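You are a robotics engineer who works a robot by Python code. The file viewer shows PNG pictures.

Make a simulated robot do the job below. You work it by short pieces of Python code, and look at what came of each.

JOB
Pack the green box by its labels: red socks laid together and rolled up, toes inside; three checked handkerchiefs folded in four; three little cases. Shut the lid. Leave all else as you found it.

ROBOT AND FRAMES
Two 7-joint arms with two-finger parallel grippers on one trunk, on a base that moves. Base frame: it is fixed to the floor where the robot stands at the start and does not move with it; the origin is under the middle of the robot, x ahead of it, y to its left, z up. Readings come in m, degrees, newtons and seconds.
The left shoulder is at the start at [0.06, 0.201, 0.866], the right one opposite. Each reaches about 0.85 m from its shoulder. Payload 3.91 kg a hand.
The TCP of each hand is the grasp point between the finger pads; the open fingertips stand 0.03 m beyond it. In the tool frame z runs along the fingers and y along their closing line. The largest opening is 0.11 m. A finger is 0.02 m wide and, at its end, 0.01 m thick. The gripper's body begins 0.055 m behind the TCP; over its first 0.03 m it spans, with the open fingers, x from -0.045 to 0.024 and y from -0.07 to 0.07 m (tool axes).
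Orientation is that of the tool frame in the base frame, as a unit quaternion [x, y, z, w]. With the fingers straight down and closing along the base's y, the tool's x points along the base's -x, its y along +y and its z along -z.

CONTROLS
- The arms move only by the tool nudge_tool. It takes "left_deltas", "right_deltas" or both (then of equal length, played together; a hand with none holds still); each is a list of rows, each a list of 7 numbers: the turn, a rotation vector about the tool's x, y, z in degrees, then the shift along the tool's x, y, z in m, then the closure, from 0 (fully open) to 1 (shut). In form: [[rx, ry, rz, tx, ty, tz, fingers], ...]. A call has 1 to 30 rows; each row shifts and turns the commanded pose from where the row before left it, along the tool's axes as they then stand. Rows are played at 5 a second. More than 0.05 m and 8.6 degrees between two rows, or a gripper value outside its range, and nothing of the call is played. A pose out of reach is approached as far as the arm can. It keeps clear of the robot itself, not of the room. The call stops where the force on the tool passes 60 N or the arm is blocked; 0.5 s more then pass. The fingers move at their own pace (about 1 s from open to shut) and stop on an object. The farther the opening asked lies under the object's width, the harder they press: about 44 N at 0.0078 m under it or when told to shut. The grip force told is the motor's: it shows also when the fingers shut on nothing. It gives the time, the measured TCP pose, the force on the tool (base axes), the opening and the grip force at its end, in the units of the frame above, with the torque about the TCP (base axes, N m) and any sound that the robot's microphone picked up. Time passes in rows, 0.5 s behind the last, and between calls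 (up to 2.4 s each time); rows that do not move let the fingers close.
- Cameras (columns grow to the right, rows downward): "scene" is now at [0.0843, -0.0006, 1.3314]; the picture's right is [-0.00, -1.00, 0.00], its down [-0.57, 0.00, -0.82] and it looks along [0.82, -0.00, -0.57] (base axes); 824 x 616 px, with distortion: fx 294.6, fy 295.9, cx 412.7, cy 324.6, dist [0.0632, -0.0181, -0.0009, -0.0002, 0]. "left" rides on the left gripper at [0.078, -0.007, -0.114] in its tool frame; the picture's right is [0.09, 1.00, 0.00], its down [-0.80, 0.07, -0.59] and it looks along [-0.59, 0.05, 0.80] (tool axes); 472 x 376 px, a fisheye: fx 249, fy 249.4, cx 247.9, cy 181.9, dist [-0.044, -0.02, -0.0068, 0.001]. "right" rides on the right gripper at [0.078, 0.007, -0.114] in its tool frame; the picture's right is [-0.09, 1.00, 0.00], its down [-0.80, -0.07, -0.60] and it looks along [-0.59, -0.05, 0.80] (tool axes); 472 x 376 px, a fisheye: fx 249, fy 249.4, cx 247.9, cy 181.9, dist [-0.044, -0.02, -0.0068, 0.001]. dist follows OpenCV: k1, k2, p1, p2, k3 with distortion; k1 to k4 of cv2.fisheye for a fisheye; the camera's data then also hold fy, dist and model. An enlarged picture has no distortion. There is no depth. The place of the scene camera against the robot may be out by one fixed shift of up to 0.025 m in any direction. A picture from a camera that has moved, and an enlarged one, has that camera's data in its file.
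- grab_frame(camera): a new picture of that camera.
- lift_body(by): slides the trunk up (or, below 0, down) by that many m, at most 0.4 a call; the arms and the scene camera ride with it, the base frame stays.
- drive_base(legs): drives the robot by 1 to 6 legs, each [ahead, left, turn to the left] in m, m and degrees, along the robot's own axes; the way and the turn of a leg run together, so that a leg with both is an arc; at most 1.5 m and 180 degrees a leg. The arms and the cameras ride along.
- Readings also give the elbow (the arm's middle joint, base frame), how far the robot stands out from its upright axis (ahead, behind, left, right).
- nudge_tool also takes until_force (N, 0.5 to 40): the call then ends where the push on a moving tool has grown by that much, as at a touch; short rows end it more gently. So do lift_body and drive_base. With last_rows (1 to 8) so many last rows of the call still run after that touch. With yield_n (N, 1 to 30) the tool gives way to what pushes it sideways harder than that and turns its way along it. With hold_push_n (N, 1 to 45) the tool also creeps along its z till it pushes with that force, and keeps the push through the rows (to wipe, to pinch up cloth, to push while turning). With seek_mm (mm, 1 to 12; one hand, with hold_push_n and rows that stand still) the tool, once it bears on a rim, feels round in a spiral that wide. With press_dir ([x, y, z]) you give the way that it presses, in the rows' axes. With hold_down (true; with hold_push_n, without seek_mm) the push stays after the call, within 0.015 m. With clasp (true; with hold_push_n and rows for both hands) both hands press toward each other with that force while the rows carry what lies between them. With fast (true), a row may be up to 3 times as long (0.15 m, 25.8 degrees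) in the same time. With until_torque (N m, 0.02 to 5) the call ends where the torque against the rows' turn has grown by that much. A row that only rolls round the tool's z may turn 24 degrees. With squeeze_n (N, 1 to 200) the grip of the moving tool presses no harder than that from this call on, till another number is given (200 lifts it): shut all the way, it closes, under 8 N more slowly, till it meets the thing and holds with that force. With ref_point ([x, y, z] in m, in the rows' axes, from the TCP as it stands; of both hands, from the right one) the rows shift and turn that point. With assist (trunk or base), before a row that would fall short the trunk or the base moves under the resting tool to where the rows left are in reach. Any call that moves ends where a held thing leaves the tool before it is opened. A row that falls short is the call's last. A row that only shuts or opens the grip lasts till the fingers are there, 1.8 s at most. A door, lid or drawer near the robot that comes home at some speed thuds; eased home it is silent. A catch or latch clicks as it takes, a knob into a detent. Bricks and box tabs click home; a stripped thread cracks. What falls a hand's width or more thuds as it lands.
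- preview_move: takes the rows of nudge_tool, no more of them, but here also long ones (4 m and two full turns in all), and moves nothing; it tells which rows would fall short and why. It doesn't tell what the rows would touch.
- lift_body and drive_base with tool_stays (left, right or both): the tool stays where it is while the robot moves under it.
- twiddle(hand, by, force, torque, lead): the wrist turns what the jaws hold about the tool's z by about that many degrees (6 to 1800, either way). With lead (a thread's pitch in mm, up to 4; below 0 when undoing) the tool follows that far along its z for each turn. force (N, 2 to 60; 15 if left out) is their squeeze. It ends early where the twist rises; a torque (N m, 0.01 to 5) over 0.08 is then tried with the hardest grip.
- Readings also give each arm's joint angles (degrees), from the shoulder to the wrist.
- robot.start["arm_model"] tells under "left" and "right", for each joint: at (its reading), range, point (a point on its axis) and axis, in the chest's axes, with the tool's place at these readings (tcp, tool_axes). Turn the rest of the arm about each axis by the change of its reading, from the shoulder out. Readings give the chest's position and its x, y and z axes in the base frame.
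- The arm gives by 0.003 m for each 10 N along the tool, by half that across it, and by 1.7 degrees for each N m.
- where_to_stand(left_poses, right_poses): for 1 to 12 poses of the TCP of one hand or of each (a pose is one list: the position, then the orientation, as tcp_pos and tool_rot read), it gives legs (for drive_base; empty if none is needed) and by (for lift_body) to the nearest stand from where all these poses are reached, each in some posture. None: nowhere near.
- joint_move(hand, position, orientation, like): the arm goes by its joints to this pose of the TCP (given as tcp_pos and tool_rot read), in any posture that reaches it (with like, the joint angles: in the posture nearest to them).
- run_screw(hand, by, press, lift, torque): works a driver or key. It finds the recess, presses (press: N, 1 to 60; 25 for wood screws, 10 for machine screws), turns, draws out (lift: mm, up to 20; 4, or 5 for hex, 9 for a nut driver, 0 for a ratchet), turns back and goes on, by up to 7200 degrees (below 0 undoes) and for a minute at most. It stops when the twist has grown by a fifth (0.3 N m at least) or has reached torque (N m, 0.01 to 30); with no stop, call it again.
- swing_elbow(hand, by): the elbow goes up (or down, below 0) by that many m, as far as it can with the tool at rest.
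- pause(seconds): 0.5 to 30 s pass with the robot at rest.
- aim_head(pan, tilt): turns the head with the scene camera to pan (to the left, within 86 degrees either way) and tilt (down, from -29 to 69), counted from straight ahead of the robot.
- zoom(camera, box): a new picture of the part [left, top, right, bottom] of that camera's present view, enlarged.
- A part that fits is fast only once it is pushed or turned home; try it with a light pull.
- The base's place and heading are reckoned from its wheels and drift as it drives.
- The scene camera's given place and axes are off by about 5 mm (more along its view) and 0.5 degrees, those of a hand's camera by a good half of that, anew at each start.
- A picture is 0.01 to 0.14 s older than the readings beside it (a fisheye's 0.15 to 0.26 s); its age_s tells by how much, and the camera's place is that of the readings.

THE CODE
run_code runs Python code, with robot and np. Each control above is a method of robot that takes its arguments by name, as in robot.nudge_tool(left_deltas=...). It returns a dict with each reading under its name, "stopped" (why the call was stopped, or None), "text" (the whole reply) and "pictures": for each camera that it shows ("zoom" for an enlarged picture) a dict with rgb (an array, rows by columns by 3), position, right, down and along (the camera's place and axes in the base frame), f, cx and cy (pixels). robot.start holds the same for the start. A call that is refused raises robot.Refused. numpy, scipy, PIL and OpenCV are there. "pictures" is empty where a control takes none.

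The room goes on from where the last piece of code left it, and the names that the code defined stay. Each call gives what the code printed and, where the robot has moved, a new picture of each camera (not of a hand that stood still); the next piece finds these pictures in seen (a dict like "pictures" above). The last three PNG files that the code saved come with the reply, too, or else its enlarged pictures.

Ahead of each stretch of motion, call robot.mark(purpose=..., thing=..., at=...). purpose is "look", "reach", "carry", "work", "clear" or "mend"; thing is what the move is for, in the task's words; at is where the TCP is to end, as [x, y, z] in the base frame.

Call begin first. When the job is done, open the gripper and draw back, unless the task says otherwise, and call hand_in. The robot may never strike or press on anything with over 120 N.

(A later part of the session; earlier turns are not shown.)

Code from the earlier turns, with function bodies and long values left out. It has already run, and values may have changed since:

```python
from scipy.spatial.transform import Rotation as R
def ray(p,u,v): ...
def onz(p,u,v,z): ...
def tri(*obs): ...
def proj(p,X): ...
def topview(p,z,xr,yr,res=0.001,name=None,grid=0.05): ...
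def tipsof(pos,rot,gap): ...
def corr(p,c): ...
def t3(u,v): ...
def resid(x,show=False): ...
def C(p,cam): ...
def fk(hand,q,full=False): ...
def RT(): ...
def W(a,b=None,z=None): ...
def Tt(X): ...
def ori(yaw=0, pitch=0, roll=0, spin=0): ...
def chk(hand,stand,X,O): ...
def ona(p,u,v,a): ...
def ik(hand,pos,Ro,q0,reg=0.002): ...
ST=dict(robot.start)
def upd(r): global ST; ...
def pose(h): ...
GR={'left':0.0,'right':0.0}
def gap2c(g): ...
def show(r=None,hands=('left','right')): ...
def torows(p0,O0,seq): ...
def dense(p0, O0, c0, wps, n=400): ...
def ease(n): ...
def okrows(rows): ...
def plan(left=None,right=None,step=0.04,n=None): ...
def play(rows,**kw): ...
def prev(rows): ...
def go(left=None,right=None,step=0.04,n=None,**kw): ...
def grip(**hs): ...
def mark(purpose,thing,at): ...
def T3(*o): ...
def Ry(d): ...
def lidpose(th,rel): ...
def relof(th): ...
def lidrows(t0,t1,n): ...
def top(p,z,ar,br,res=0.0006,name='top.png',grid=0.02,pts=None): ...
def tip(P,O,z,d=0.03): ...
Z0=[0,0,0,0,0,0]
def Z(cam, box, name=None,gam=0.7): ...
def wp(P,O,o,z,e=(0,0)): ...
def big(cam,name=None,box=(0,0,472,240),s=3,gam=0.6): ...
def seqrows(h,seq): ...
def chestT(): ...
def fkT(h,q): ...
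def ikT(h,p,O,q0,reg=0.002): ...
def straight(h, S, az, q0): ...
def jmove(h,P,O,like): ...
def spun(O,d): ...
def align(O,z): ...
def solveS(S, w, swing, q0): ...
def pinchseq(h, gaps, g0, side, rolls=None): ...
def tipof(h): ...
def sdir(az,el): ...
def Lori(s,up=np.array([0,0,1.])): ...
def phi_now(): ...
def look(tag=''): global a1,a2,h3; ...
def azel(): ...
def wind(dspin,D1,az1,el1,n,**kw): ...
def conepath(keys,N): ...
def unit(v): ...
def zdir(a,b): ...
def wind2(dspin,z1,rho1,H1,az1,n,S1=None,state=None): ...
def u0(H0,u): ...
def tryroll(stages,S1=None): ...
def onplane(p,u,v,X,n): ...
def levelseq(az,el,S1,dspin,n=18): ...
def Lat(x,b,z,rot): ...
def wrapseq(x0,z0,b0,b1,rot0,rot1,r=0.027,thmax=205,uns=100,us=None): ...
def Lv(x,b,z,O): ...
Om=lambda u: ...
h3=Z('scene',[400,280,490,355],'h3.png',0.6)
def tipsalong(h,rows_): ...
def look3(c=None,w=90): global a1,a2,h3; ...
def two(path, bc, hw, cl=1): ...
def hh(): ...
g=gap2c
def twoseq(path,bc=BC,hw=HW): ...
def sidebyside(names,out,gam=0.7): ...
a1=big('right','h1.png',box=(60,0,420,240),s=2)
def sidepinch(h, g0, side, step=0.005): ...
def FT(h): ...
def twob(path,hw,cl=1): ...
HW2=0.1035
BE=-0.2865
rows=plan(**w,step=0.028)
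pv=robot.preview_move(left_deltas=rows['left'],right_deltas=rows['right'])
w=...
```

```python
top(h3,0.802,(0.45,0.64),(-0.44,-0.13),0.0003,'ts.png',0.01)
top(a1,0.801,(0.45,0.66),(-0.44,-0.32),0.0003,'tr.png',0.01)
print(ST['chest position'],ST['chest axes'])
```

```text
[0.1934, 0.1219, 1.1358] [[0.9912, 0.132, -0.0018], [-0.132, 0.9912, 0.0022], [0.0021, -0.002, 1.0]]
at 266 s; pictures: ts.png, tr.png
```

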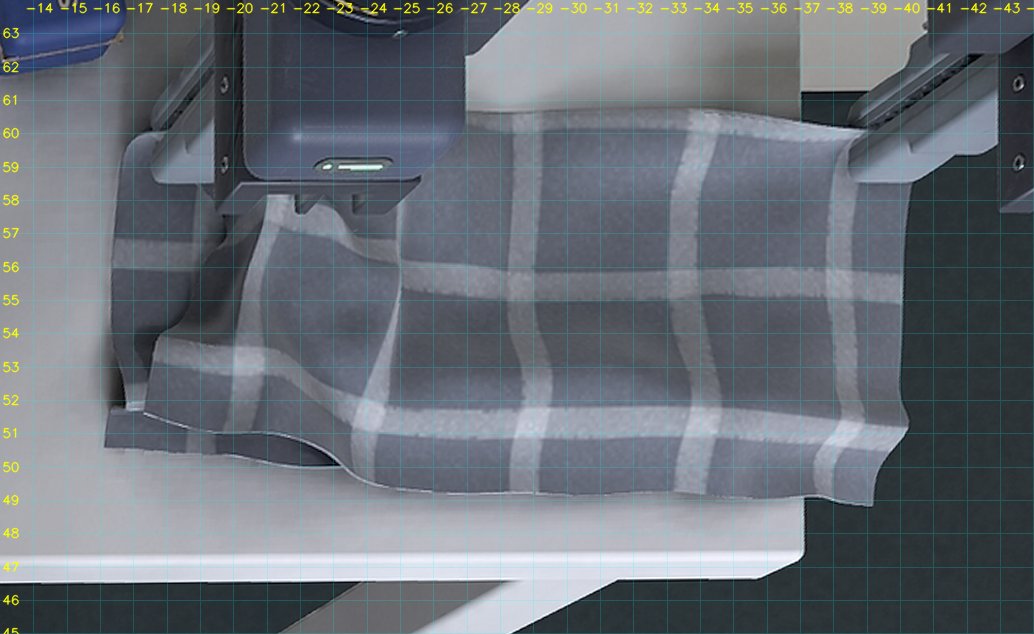

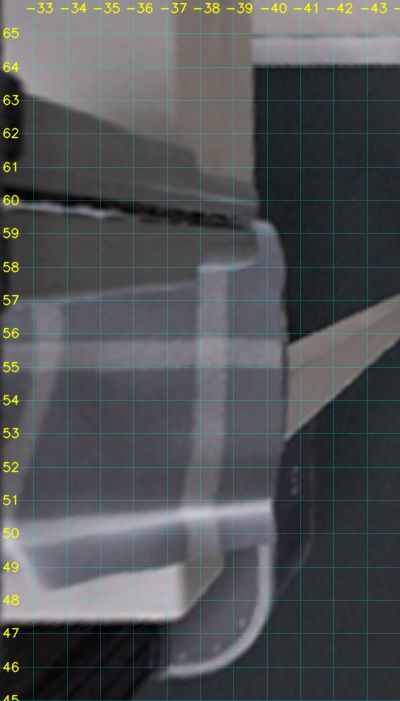

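```python
mark('clear','grey checked handkerchief',[0.593,BE,0.87])
w=twob([(0.593,BE,0.808,0,g(0.018)),(0.595,BE,0.8085,0,g(0.028)),(0.596,BE,0.812,0,g(0.03)),(0.596,BE,0.825,0,g(0.03))],HW2)
rows={h:seqrows(h,w[h]) for h in w}
# continue without a stop
def chain(h,rows0,wps,n):
    p,O=pose(h); c=GR[h]
    for rw in rows0:
        p=p+O@np.array(rw[3:6]); O=O@R.from_rotvec(np.radians(rw[:3])).as_matrix(); c=rw[6]
    f,L=dense(p,O,c,wps); return rows0+torows(p,O,[f(x) for x in ease(n)])
OS=ori(0,0,60)
def tip3(P,O): return np.array(P)-O[:,2]*0.03
Lw=[([0.594,-0.175,0.90],ori(-90),g(0.03)),([0.59,-0.05,0.99],ori(-90,0,5),g(0.035)),([0.64,0.24,1.12],ori(-90,0,20),g(0.04))]
Rw=[(tip3([0.592,-0.398,0.85],ori(80,0,3)),ori(80,0,3),g(0.035)),(tip3([0.57,-0.435,0.85],ori(35,0,32)),ori(35,0,32),g(0.045)),(tip3([0.545,-0.432,0.822],OS),OS,g(0.05))]
n=18
rows={'left':chain('left',rows['left'],Lw,n),'right':chain('right',rows['right'],Rw,n)}
print(okrows(rows['left']),okrows(rows['right']))
print(robot.preview_move(left_deltas=rows['left'],right_deltas=rows['right'])['text'])
```

```text
True True
every row is in reach
at 266 s; pictures: scene
```

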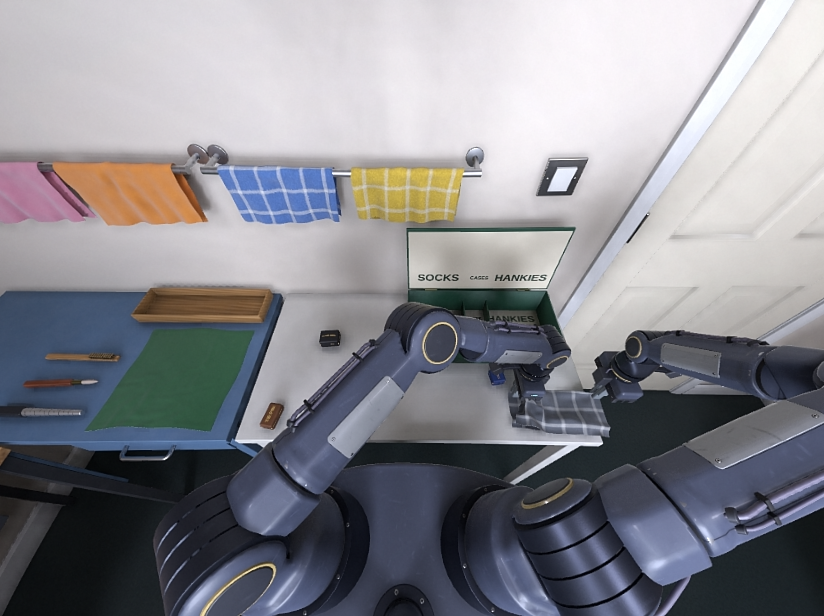

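```python
r=play({h:rows[h][:4] for h in rows}) if False else None
mark('reach','grey checked handkerchief',list(tip3([0.545,-0.432,0.822],OS)))
r=play(rows)
look3([0.54,-0.33,0.81],80); hh()
```

```text
left p [0.6427 0.2405 1.1188] z [ 0.34 -0.   -0.94] y [ 0.94 -0.01  0.34] F [-0.1  0.5  0.3] gap 0.0386 gf 0.0 q [ -3.  14.  20. 113. -41.  49. -46.]
right p [ 0.5453 -0.4583  0.8373] z [-0.    0.87 -0.5 ] y [-0.    0.5   0.87] F [-0.1  0.3  0.4] gap 0.0491 gf 0.0 q [ 70.  78.  26.  27.  -5. 111. -56.]
  | left joints allow a turn about the tool's z of: [130.0, -230.0] | right joints allow a turn about the tool's z of: [240.0, -120.0]
at 271 s; pictures: scene, right, left, h2.png, hh.png, h3.png
```

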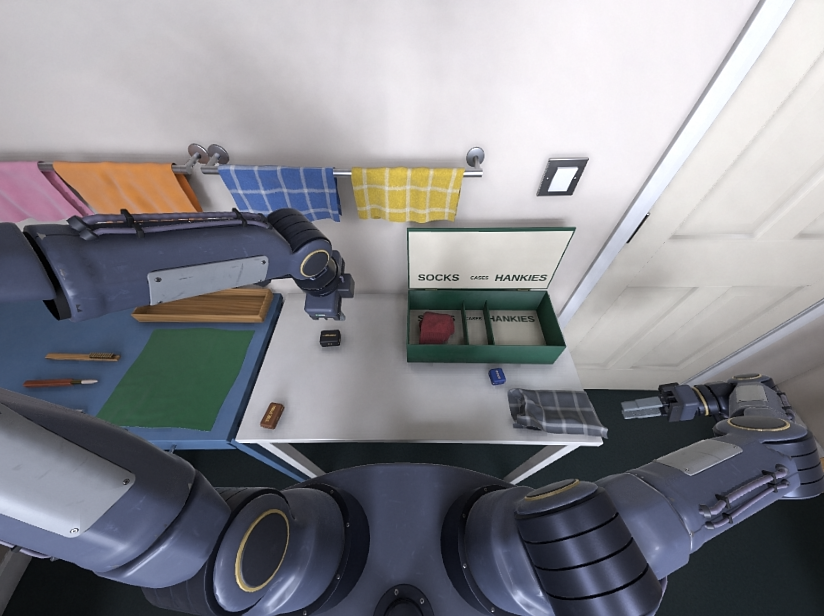

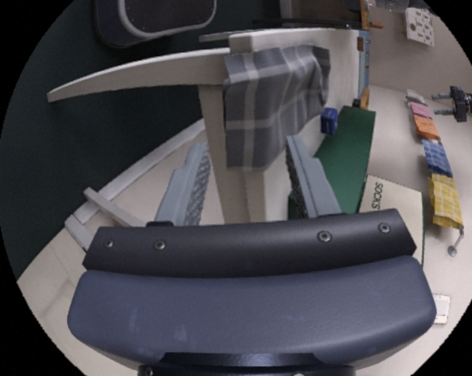

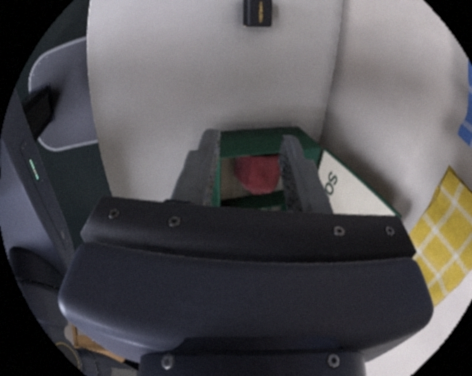

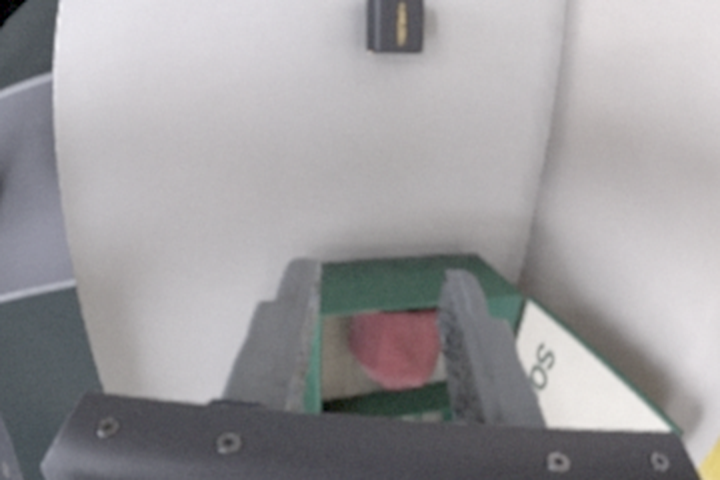

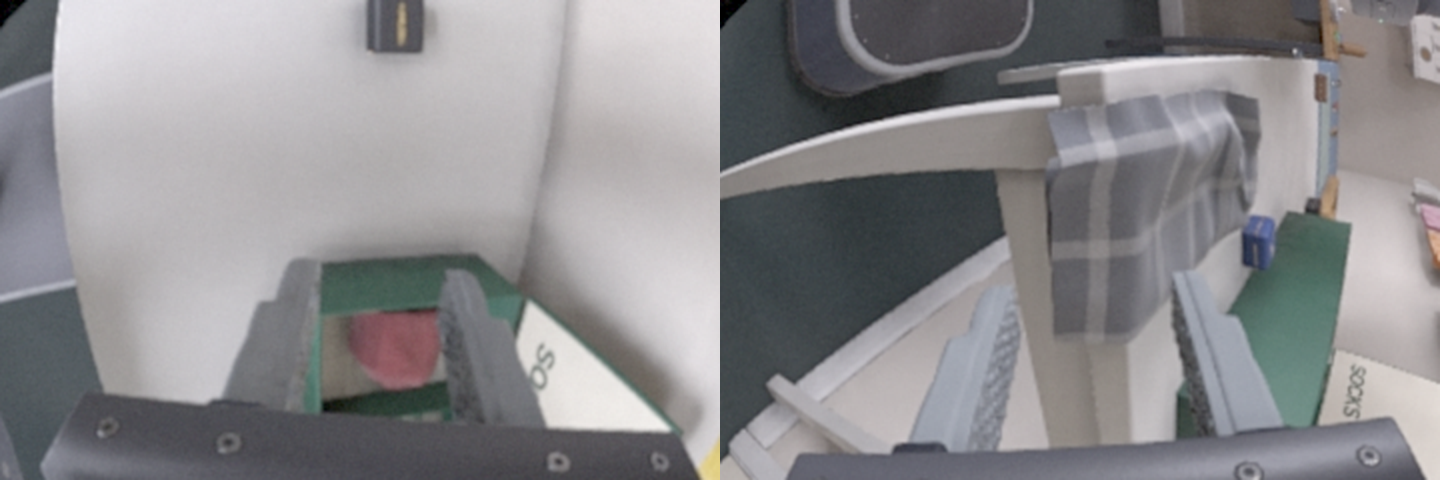

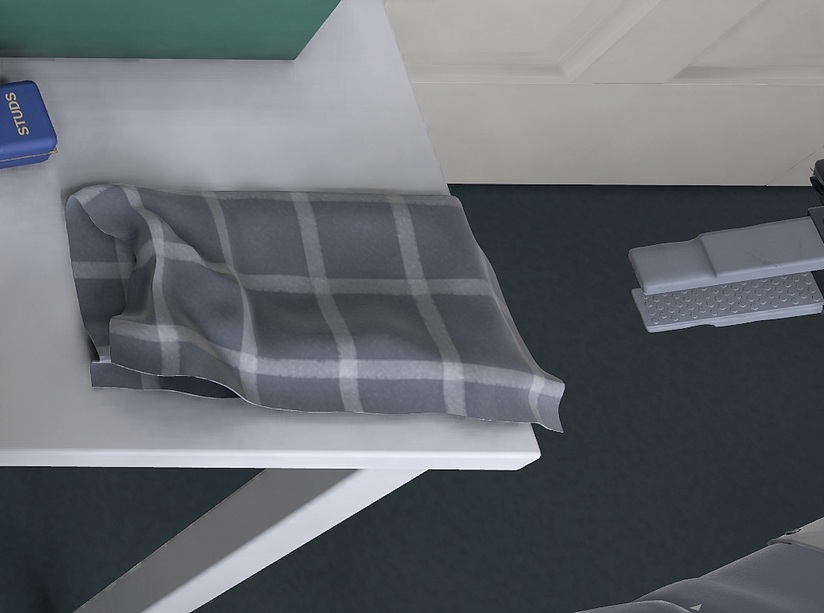

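```python
zr=Z('right',[180,30,320,190],'zr.png',0.6)
u=proj(C(robot.grab_frame(camera='scene')['pictures']['scene'],'scene'),W([0.545,-0.38,0.80]))[0]
z3=Z('scene',[int(u[0]-40),int(u[1]-30),int(u[0]+40),int(u[1]+30)],'z3.png',0.7)
print(zr['rgb'].shape)
```

```text
(472, 472, 3)
at 271 s; pictures: zr.png, z3.png
```

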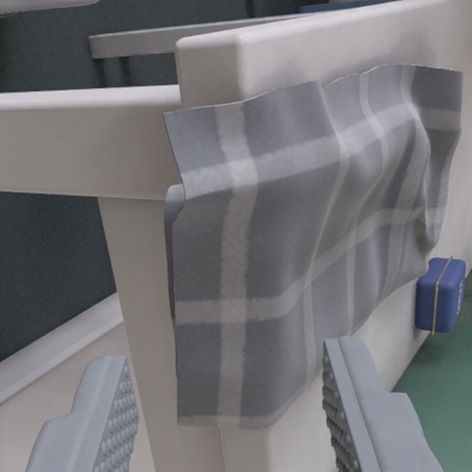

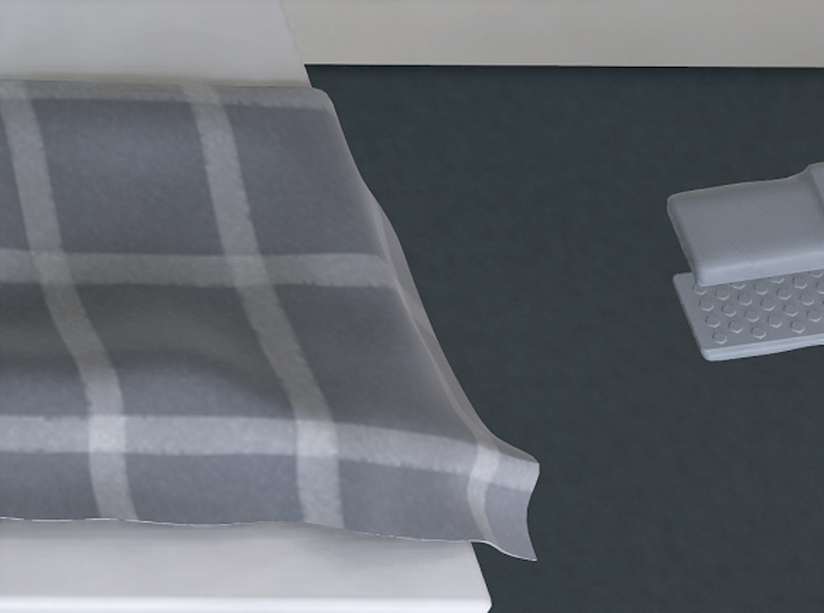

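```python
for nm,(uu,vv,aa) in dict(edge_at_stripe=(175,311,0.555),cross=(231,309,0.555),bend=(280,305,0.555),edge_fold=(178,422,0.603),stripe_fold=(230,422,0.603),bend_fold=(268,425,0.603),edge_near=(185,190,0.512),corner=(164,113,0.49),tab_top=(238,35,0.474),tab_bot=(176,42,0.474)).items():
    print(nm,np.round(ona(zr,uu,vv,aa),4))
print(T3((zr,164,113),(z3,537,560)), T3((zr,185,190),(z3,536,476)))
```

```text
edge_at_stripe [ 0.555  -0.382   0.7695]
cross [ 0.555  -0.3738  0.7886]
bend [ 0.555  -0.3649  0.8041]
edge_fold [ 0.603  -0.3856  0.7653]
stripe_fold [ 0.603  -0.3772  0.7854]
bend_fold [ 0.603  -0.3732  0.8008]
edge_near [ 0.512  -0.3838  0.7818]
corner [ 0.49   -0.3876  0.7804]
tab_top [ 0.474  -0.3528  0.787 ]
tab_bot [ 0.474  -0.3656  0.7725]
(array([ 0.4888, -0.3954,  0.7861]), [0.0001, 0.0001]) (array([ 0.5077, -0.3988,  0.7923]), [0.0003, 0.0003])
at 271 s; pictures: none, as the robot has not moved
```

```python
OS=ori(0,0,65); AS=0.545
def lowf(b,z,gg,O=None,a=None):
    O=OS if O is None else O
    return (tip3(np.array([AS if a is None else a,b,z])+O[:,1]*gg/2,O),O,g(gg))
mark('reach','grey checked handkerchief',list(lowf(-0.379,0.758,0.066)[0]))
r=go(right=[lowf(-0.42,0.775,0.062,ori(0,0,63)),lowf(-0.398,0.760,0.066),lowf(-0.379,0.758,0.066)],n=7,until_force=6)
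zr=Z('right',[140,40,340,220],'zr.png',0.6)
```

```text
right p [ 0.5449 -0.3922  0.8003] z [-0.    0.91 -0.42] y [0.   0.42 0.91] F [0.1 0.5 0.6] gap 0.0651 gf 0.0 q [ 73.  78.  29.  43.  -5. 100. -55.]
  | right joints allow a turn about the tool's z of: [250.0, -130.0]
at 275 s; pictures: scene, right, zr.png
```

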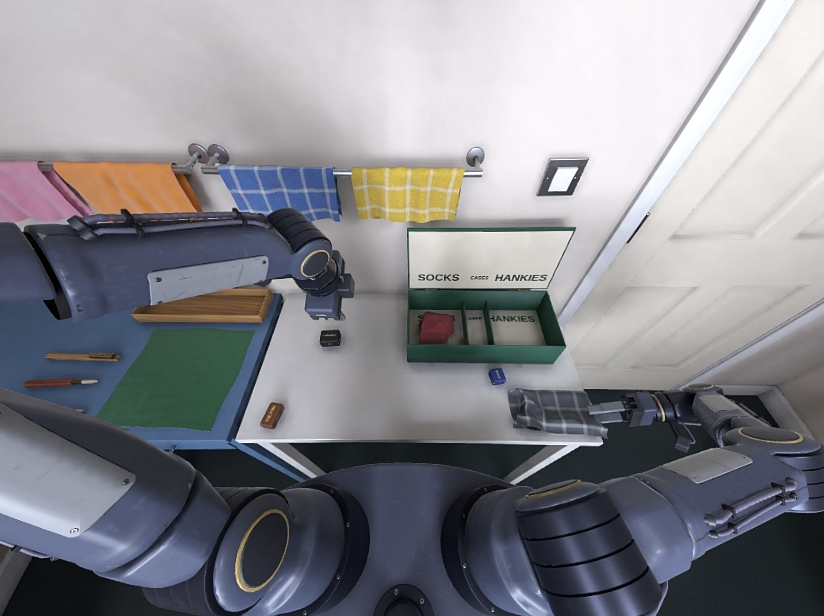

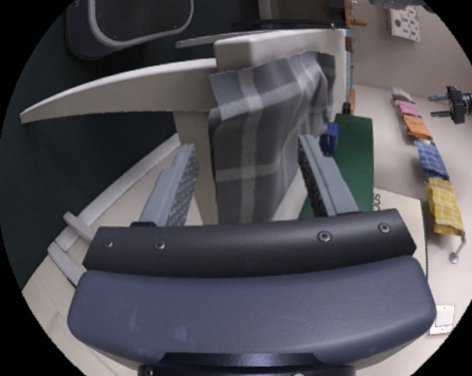

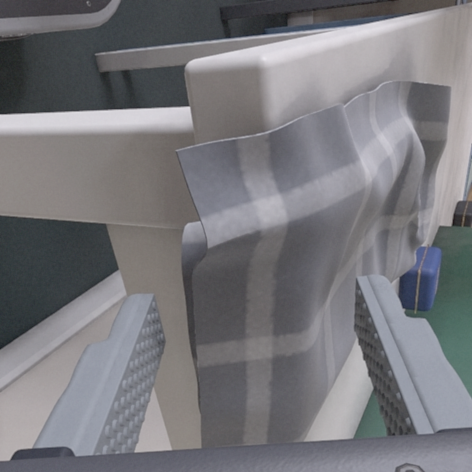

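```python
c0=np.array([0.5453,-0.4583,0.8373])+ori(0,0,60)@np.array([0.078,0.007,-0.114])
def tri2(P0,p,uu,vv):
    o,d=ray(p,uu,vv); o=Tt(o); d=d@RT(); d=np.ravel(d); d0=unit(np.array(P0)-c0)
    t=np.linalg.lstsq(np.stack([d0,-d],1),o-c0,rcond=None)[0]; A=c0+d0*t[0]; B=o+d*t[1]; return np.round((A+B)/2,4),round(np.linalg.norm(A-B),4)
print('edge',tri2([0.555,-0.382,0.7695],zr,197,356))
print('cross',tri2([0.555,-0.3738,0.7886],zr,259,348))
print('tab top',tri2([0.474,-0.3528,0.787],zr,262,60),'bot',tri2([0.474,-0.3656,0.7725],zr,186,66))
for aa in (0.52,0.525,0.53,0.535): print(aa,np.round(ona(zr,183,270,aa),4))
print(np.round(ona(zr,155,294,0.535),4))
```

```text
edge (array([ 0.5509, -0.3895,  0.7763]), np.float64(0.0017))
cross (array([ 0.5524, -0.378 ,  0.7925]), np.float64(0.0023))
tab top (array([ 0.473 , -0.3884,  0.8071]), np.float64(0.0003)) bot (array([ 0.4723, -0.4081,  0.8016]), np.float64(0.0005))
0.52 [ 0.52   -0.391   0.7797]
0.525 [ 0.525  -0.3816  0.7727]
0.53 [ 0.53   -0.3723  0.7656]
0.535 [ 0.535  -0.3629  0.7586]
[ 0.535  -0.3814  0.7595]
at 275 s; pictures: none, as the robot has not moved
```

```python
mark('reach','grey checked handkerchief',list(lowf(-0.380,0.797,0.004)[0]))
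seq=[lowf(-0.377,0.764,0.060),lowf(-0.378,0.771,0.053),lowf(-0.382,0.778,0.045),lowf(-0.386,0.784,0.037),lowf(-0.387,0.790,0.029),lowf(-0.384,0.794,0.022),lowf(-0.380,0.796,0.018),lowf(-0.379,0.796,0.018)]
r=play({'right':seqrows('right',seq)})
zr=Z('right',[160,50,330,210],'zr.png',0.6)
z3=Z('scene',[int(u[0]-40),int(u[1]-30),int(u[0]+40),int(u[1]+30)],'z3.png',0.7)
```

```text
right p [ 0.5449 -0.4017  0.8167] z [ 0.    0.91 -0.42] y [0.   0.42 0.91] F [0.1 0.6 0.5] gap 0.0203 gf 0.0 q [ 73.  76.  29.  43.  -4. 102. -54.]
  | right joints allow a turn about the tool's z of: [240.0, -130.0]
at 277 s; pictures: scene, right, zr.png, z3.png
```

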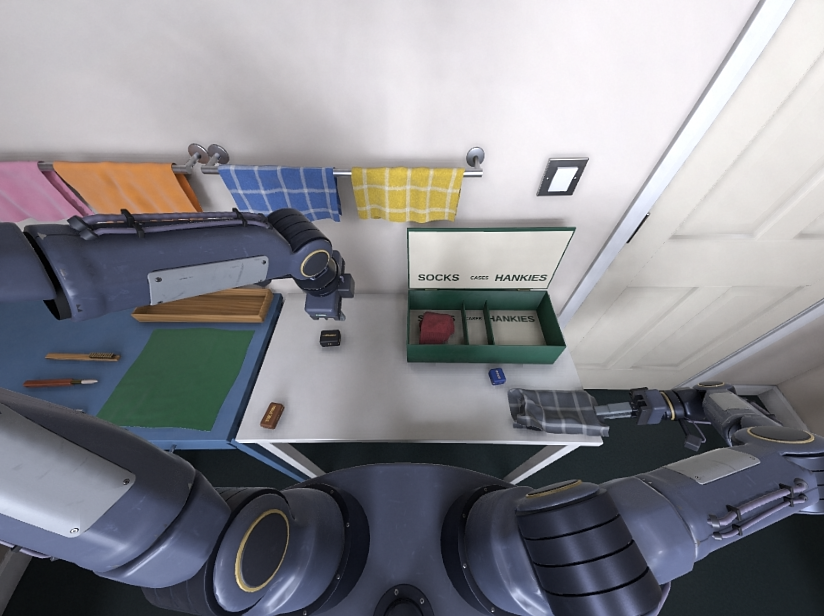

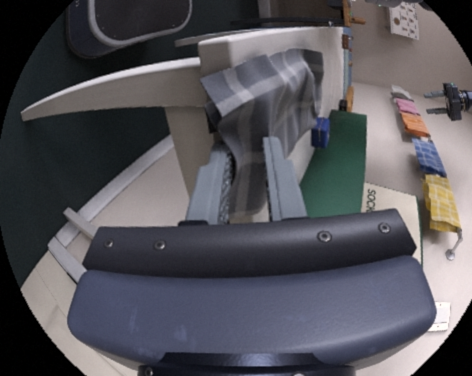

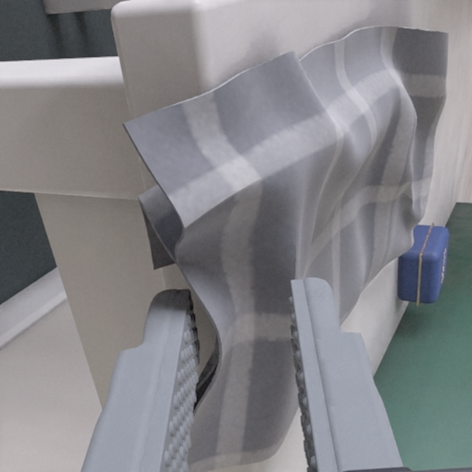

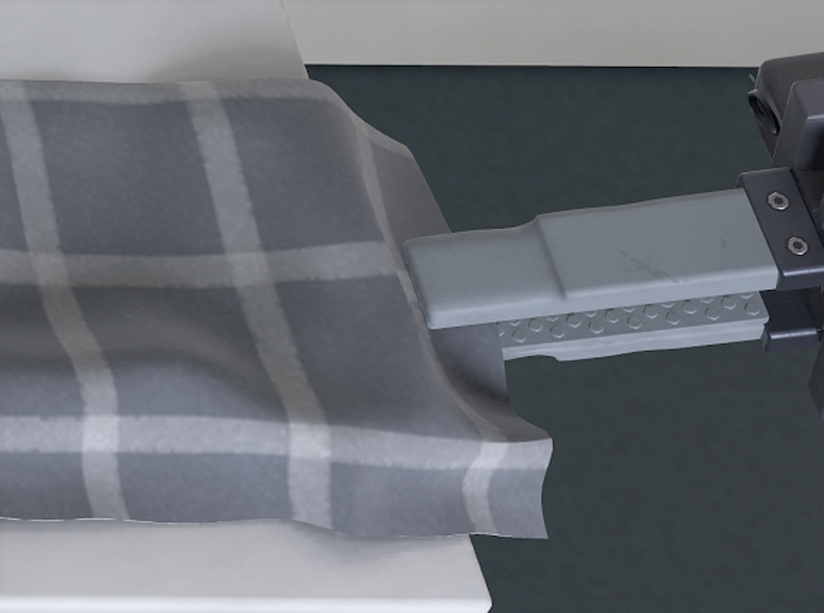

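```python
r=play({'right':[Z0+[1]]},squeeze_n=25)
zr=Z('right',[160,50,330,210],'zr.png',0.6)
mark('carry','grey checked handkerchief',[0.56,-0.22,1.10])
def T(a,b,z,roll,c=1,pitch=0): 
    O=ori(0,pitch,roll); return (tip3([a,b,z],O),O,c)
r=go(right=[T(0.545,-0.372,0.83,58),T(0.545,-0.345,0.90,38),T(0.546,-0.285,0.98,15),T(0.55,-0.225,1.035,3),T(0.565,-0.20,1.085,0)],step=0.03)
look3([0.565,-0.20,0.97],90); hh()
```

```text
right p [ 0.5452 -0.4019  0.8176] z [ 0.    0.91 -0.42] y [0.   0.42 0.91] F [0.1 0.8 3.5] gap 0.002 gf 38.1 q [ 73.  76.  29.  43.  -4. 102. -54.]
  | right joints allow a turn about the tool's z of: [240.0, -130.0]
right p [ 0.564  -0.1998  1.1135] z [ 0.   -0.01 -1.  ] y [-0.    1.   -0.01] F [ 0.7 -0.4 -0.4] gap 0.0023 gf 27.2 q [ 42.   3.  37. 113. -24.  65.   6.]
  | right joints allow a turn about the tool's z of: [160.0, -180.0]
at 283 s; pictures: scene, right, h2.png, hh.png, h3.png
```

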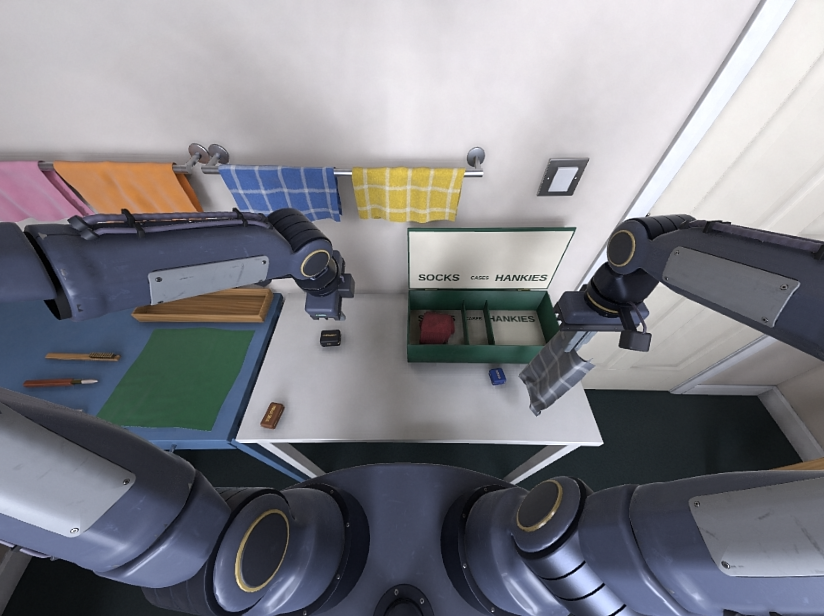

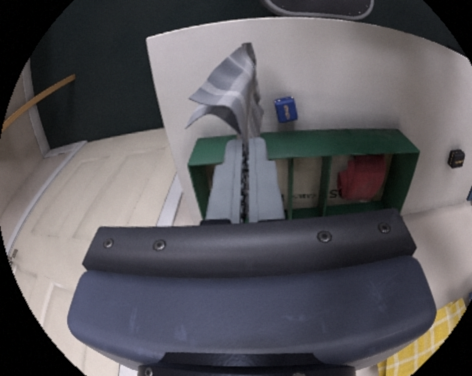

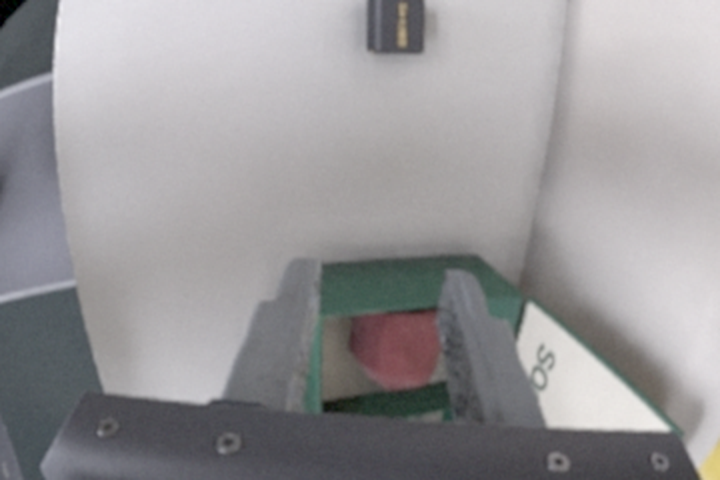

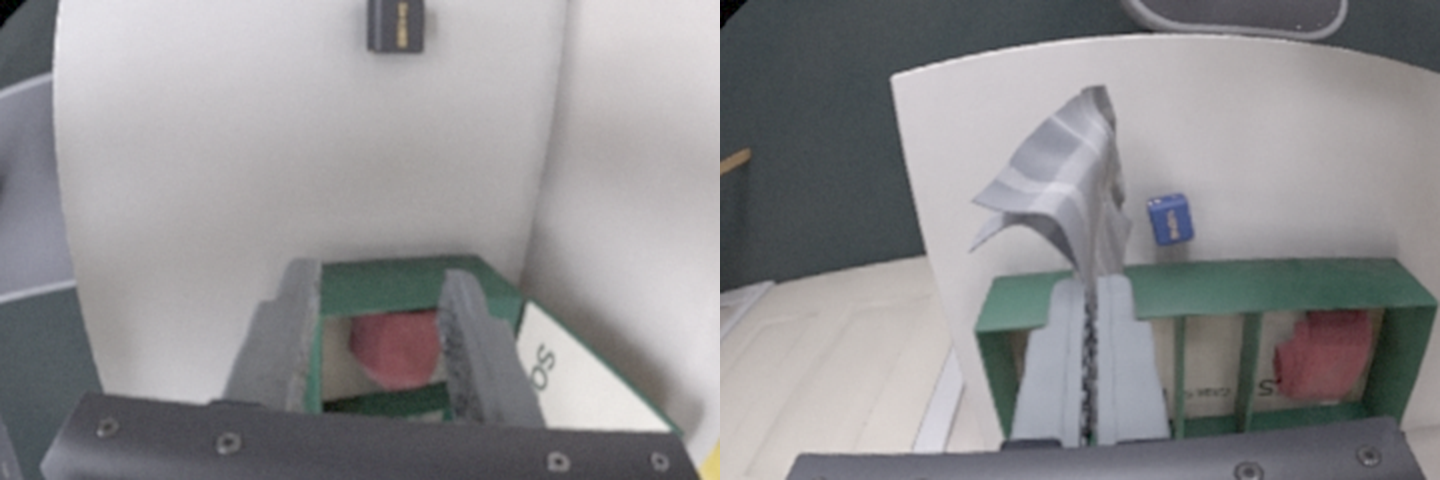

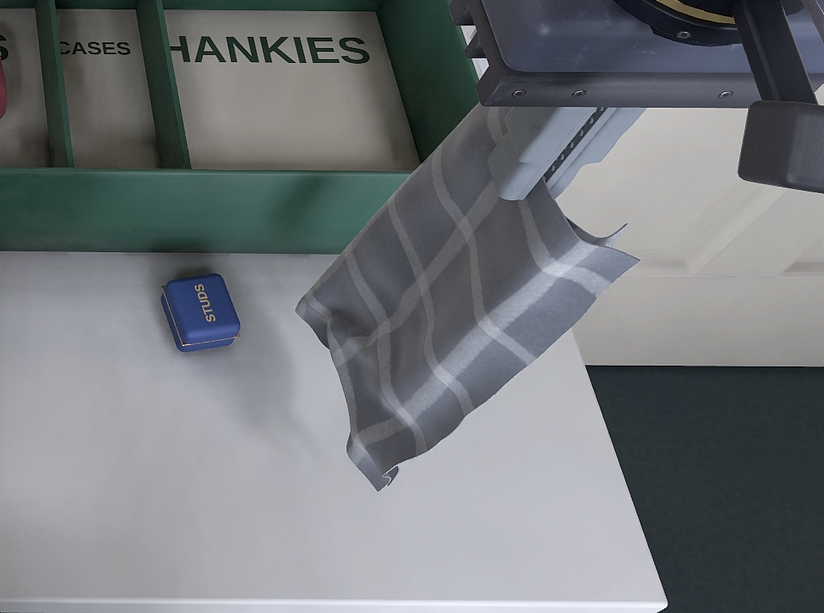

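```python
zr=Z('right',[170,25,300,160],'zr.png',0.7)
zl=Z('left',[130,150,400,376],'zl.png',0.7)
u=proj(C(robot.grab_frame(camera='scene')['pictures']['scene'],'scene'),W([0.565,-0.20,0.98]))[0]
z3=Z('scene',[int(u[0]-60),int(u[1]-45),int(u[0]+60),int(u[1]+45)],'z3.png',0.7)
```

```text
at 284 s; pictures: zr.png, zl.png, z3.png
```

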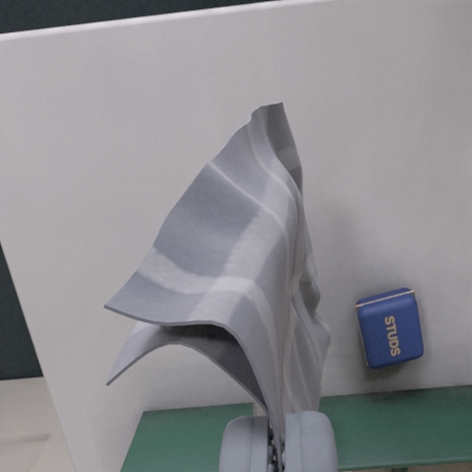

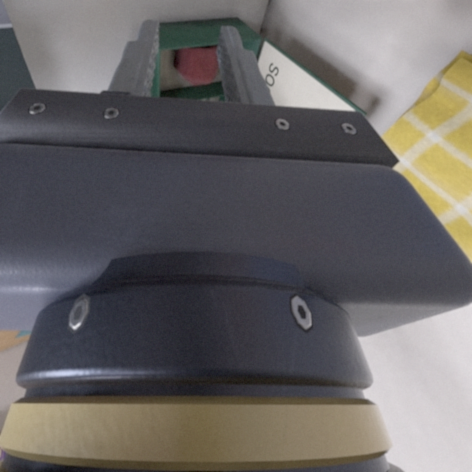

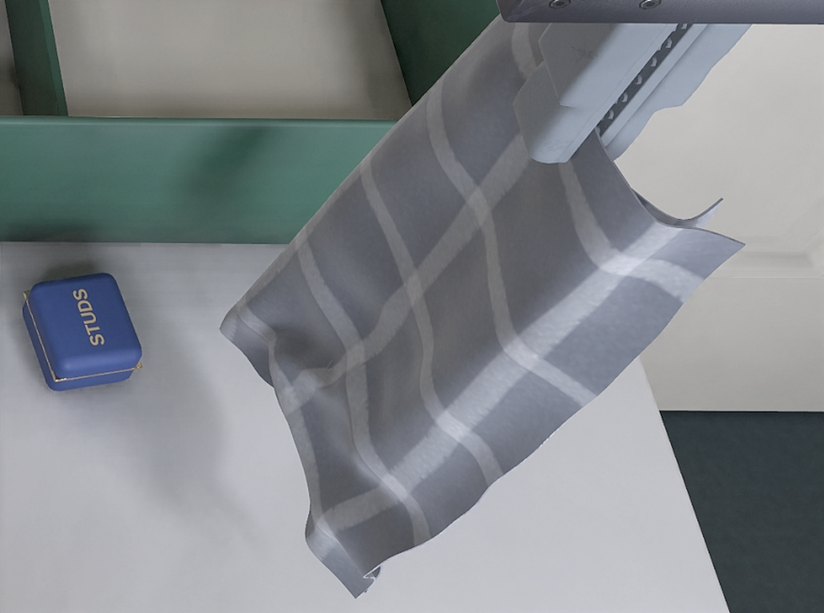

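```python
print('near bottom',T3((zr,281,102),(z3,357,597)))
print('near top T',T3((zr,105,306),(z3,745,243)),' B',T3((zr,108,383),(z3,722,199)))
print('cross top',T3((zr,222,287),(z3,612,262)))
for zz in (0.86,0.87,0.88): print('far bottom',np.round(Tt(onz(z3,221,328,zz)),4), proj(zr,onz(z3,221,328,zz)))
print(tipof('right'))
zr2=Z('right',[225,40,285,140],'zr.png',0.8)
z4=Z('scene',[int(u[0]-34),int(u[1]-2),int(u[0]+26),int(u[1]+44)],'z3.png',0.7)
```

```text
near bottom (array([ 0.5072, -0.1972,  0.8838]), [0.0015, 0.0015])
near top T (array([ 0.522 , -0.2269,  1.1031]), [0.0003, 0.0003])  B (array([ 0.5421, -0.234 ,  1.0901]), [0.0005, 0.0005])
cross top (array([ 0.5297, -0.2085,  1.0752]), [0.0017, 0.0017])
far bottom [ 0.6173 -0.1804  0.86  ] [[327.593  329.3762]]
far bottom [ 0.6123 -0.1766  0.87  ] [[335.1569 326.2727]]
far bottom [ 0.6074 -0.1728  0.88  ] [[343.21   322.9685]]
[ 0.5641 -0.2     1.0835]
at 284 s; pictures: zr.png, z3.png
```

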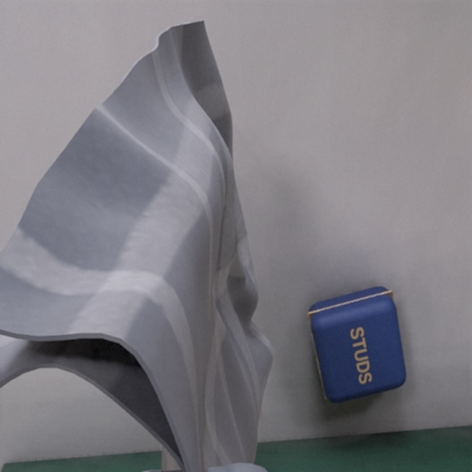

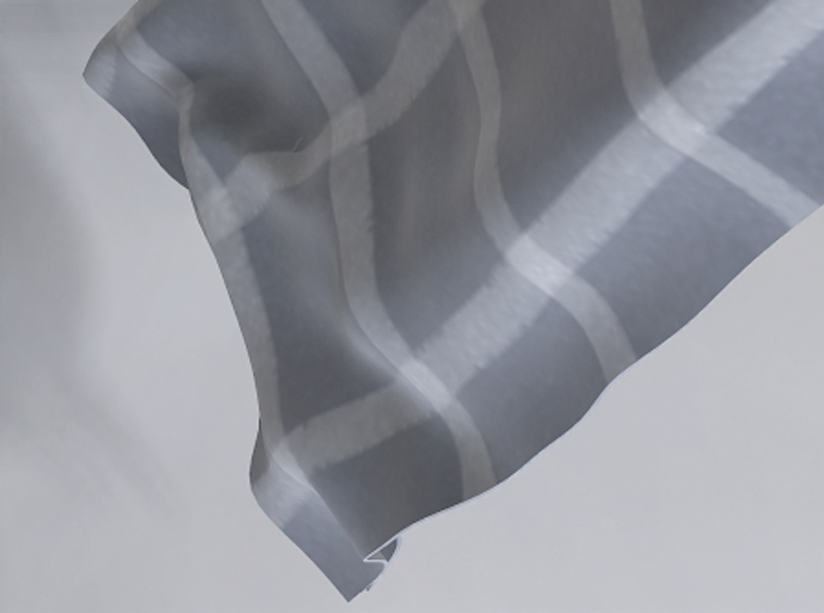

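```python
AH=0.783
mark('carry','grey checked handkerchief',[AH,-0.167,1.07])
r=go(right=[T(0.605,-0.193,1.132,0),T(0.70,-0.178,1.146,0),T(0.772,-0.168,1.132,0),T(AH,-0.166,1.09,0),T(AH,-0.167,1.04,0)],step=0.025)
zr=Z('right',[150,20,330,170],'zr.png',0.7)
u=proj(C(robot.grab_frame(camera='scene')['pictures']['scene'],'scene'),W([AH,-0.21,0.87]))[0]
z3=Z('scene',[int(u[0]-60),int(u[1]-50),int(u[0]+60),int(u[1]+40)],'z3.png',0.7)
```

```text
right p [ 0.7822 -0.167   1.0696] z [ 0.    0.01 -1.  ] y [-0.    1.    0.01] F [-0.  -0.3 -0.4] gap 0.0023 gf 26.9 q [ 22.  44.  36.  69. -45.  79.  18.]
  | right joints allow a turn about the tool's z of: [170.0, -200.0]
at 288 s; pictures: scene, right, zr.png, z3.png
```

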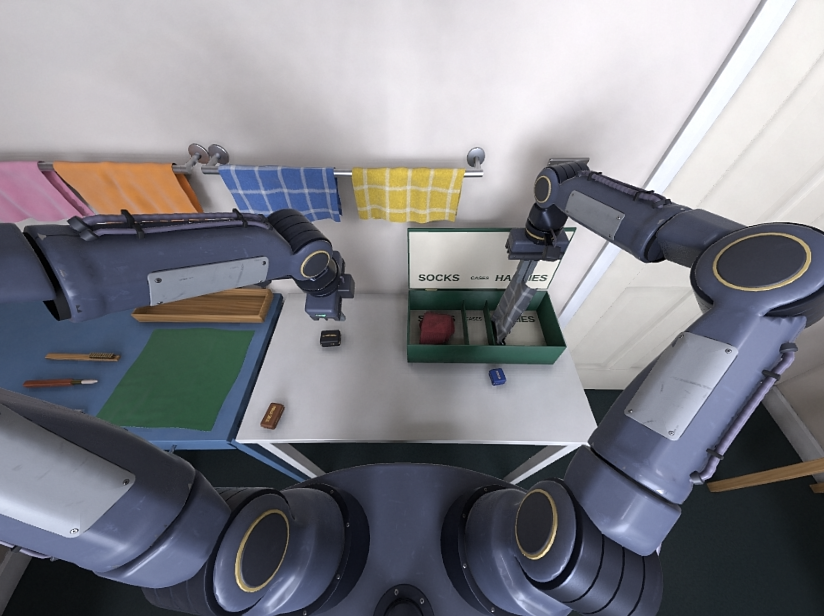

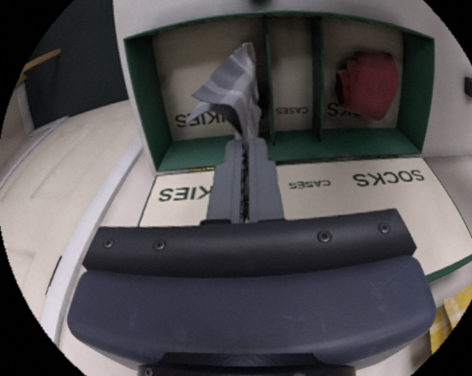

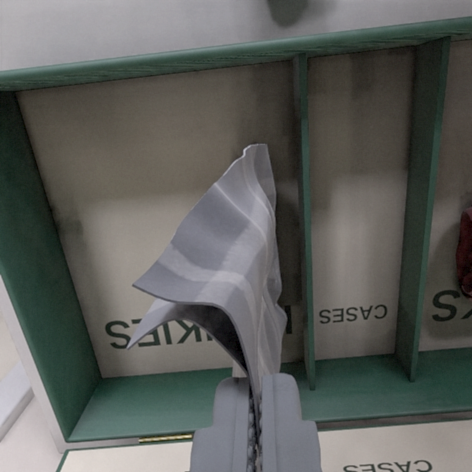

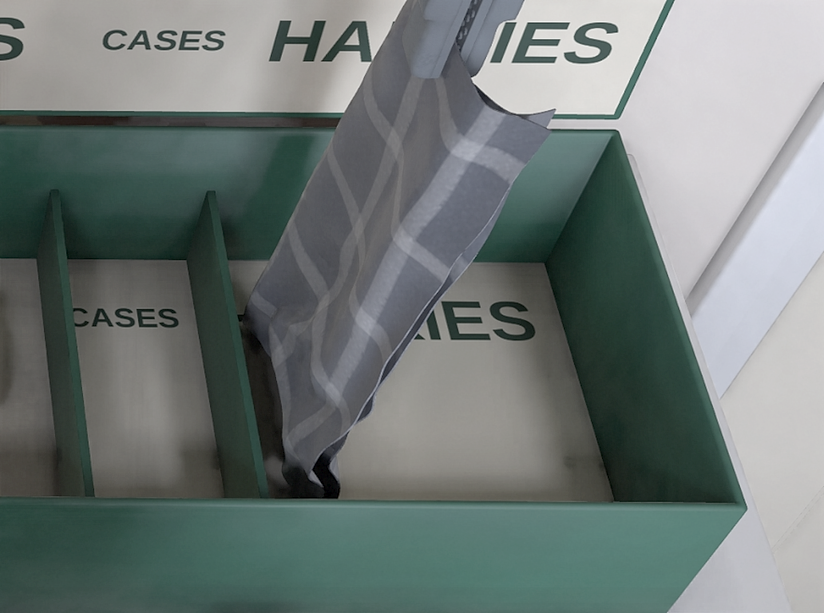

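```python
mark('work','grey checked handkerchief',[AH,-0.282,0.933])
r=go(right=[T(AH,-0.171,1.024,0),T(AH,-0.19,1.003,0),T(AH,-0.227,0.965,0),T(AH,-0.262,0.928,0),T(AH,-0.282,0.903,0)],step=0.013)
zr=Z('right',[150,20,400,220],'zr.png',0.7)
z3=Z('scene',[int(u[0]-60),int(u[1]-50),int(u[0]+60),int(u[1]+40)],'z3.png',0.7)
top(zr,0.809,(0.68,0.89),(-0.32,-0.12),0.0003,'tr.png',0.01)
```

```text
right p [ 0.7832 -0.2823  0.9331] z [ 0. -0. -1.] y [-0.  1. -0.] F [ 0.5 -0.3 -0.3] gap 0.0023 gf 26.4 q [ 35.  55.  32.  66. -51.  67.   7.]
  | right joints allow a turn about the tool's z of: [210.0, -180.0]
at 291 s; pictures: scene, right, zr.png, z3.png, tr.png
```

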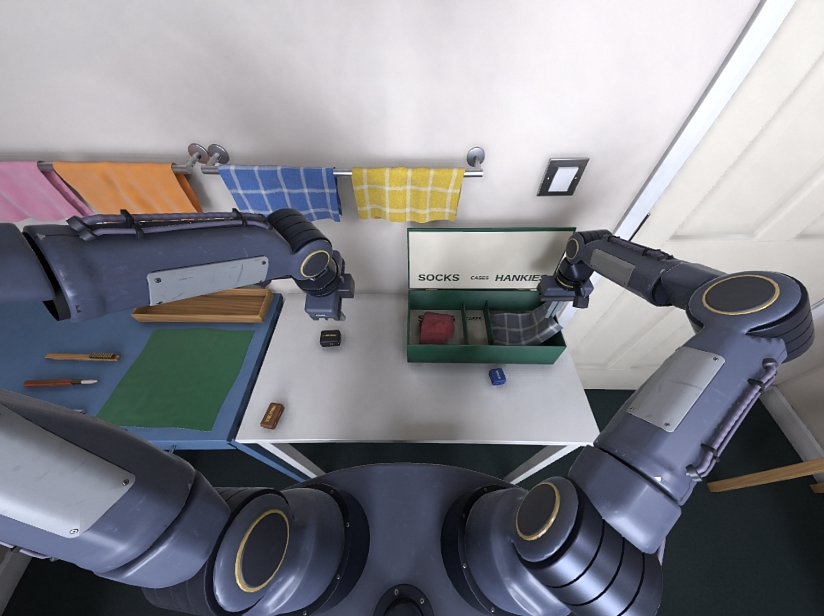

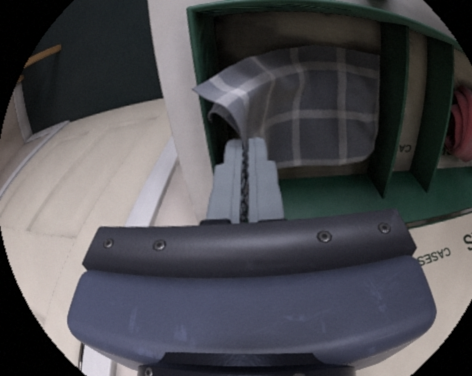

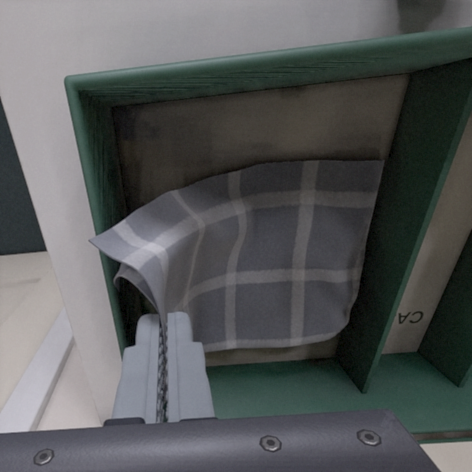

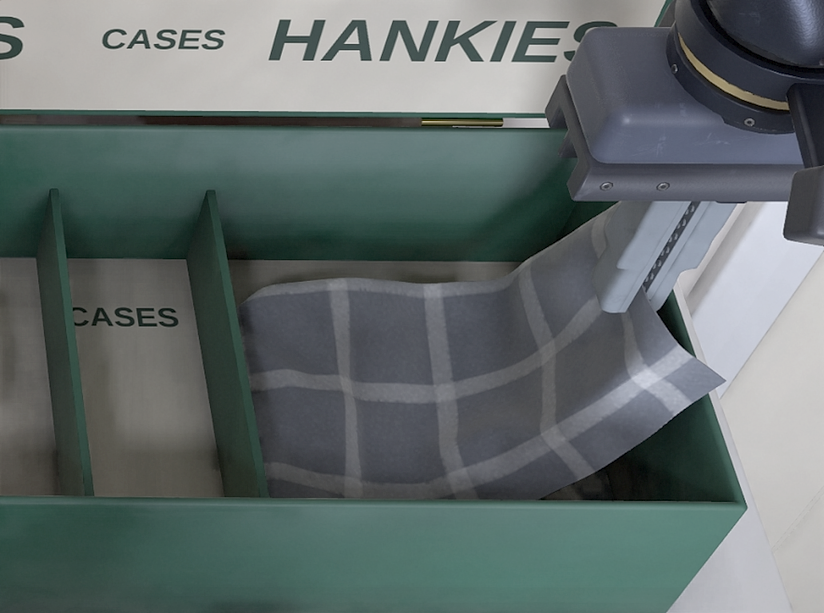

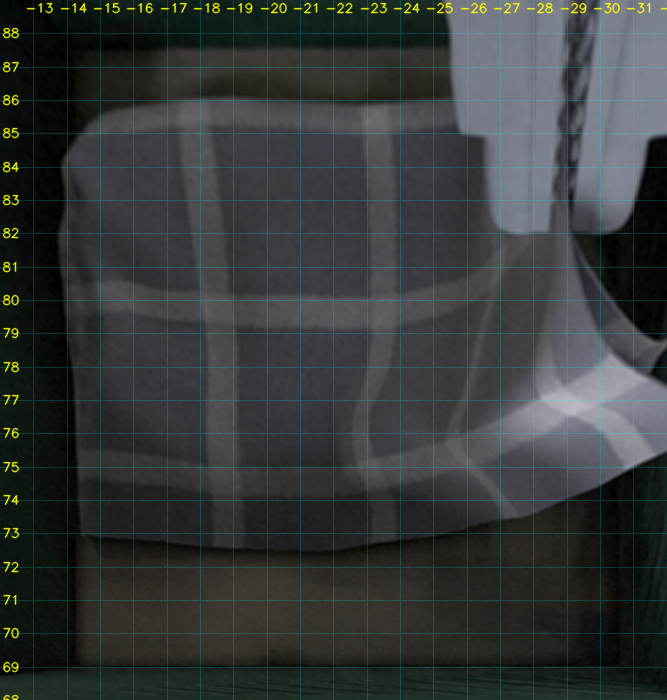

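```python
mark('mend','grey checked handkerchief',[0.778,-0.275,1.075])
r=go(right=[T(0.781,-0.282,0.96,0),T(0.778,-0.277,1.045,0)],step=0.018)
zr=Z('right',[150,20,330,170],'zr.png',0.7)
z3=Z('scene',[int(u[0]-30),int(u[1]-55),int(u[0]+80),int(u[1]+30)],'z3.png',0.7)
```

```text
right p [ 0.7786 -0.2771  1.0756] z [-0. -0. -1.] y [ 0.  1. -0.] F [ 0.4 -0.2 -0.5] gap 0.0023 gf 27.2 q [ 31.  44.  36.  61. -45.  83.   4.]
  | right joints allow a turn about the tool's z of: [180.0, -180.0]
at 294 s; pictures: scene, right, zr.png, z3.png
```

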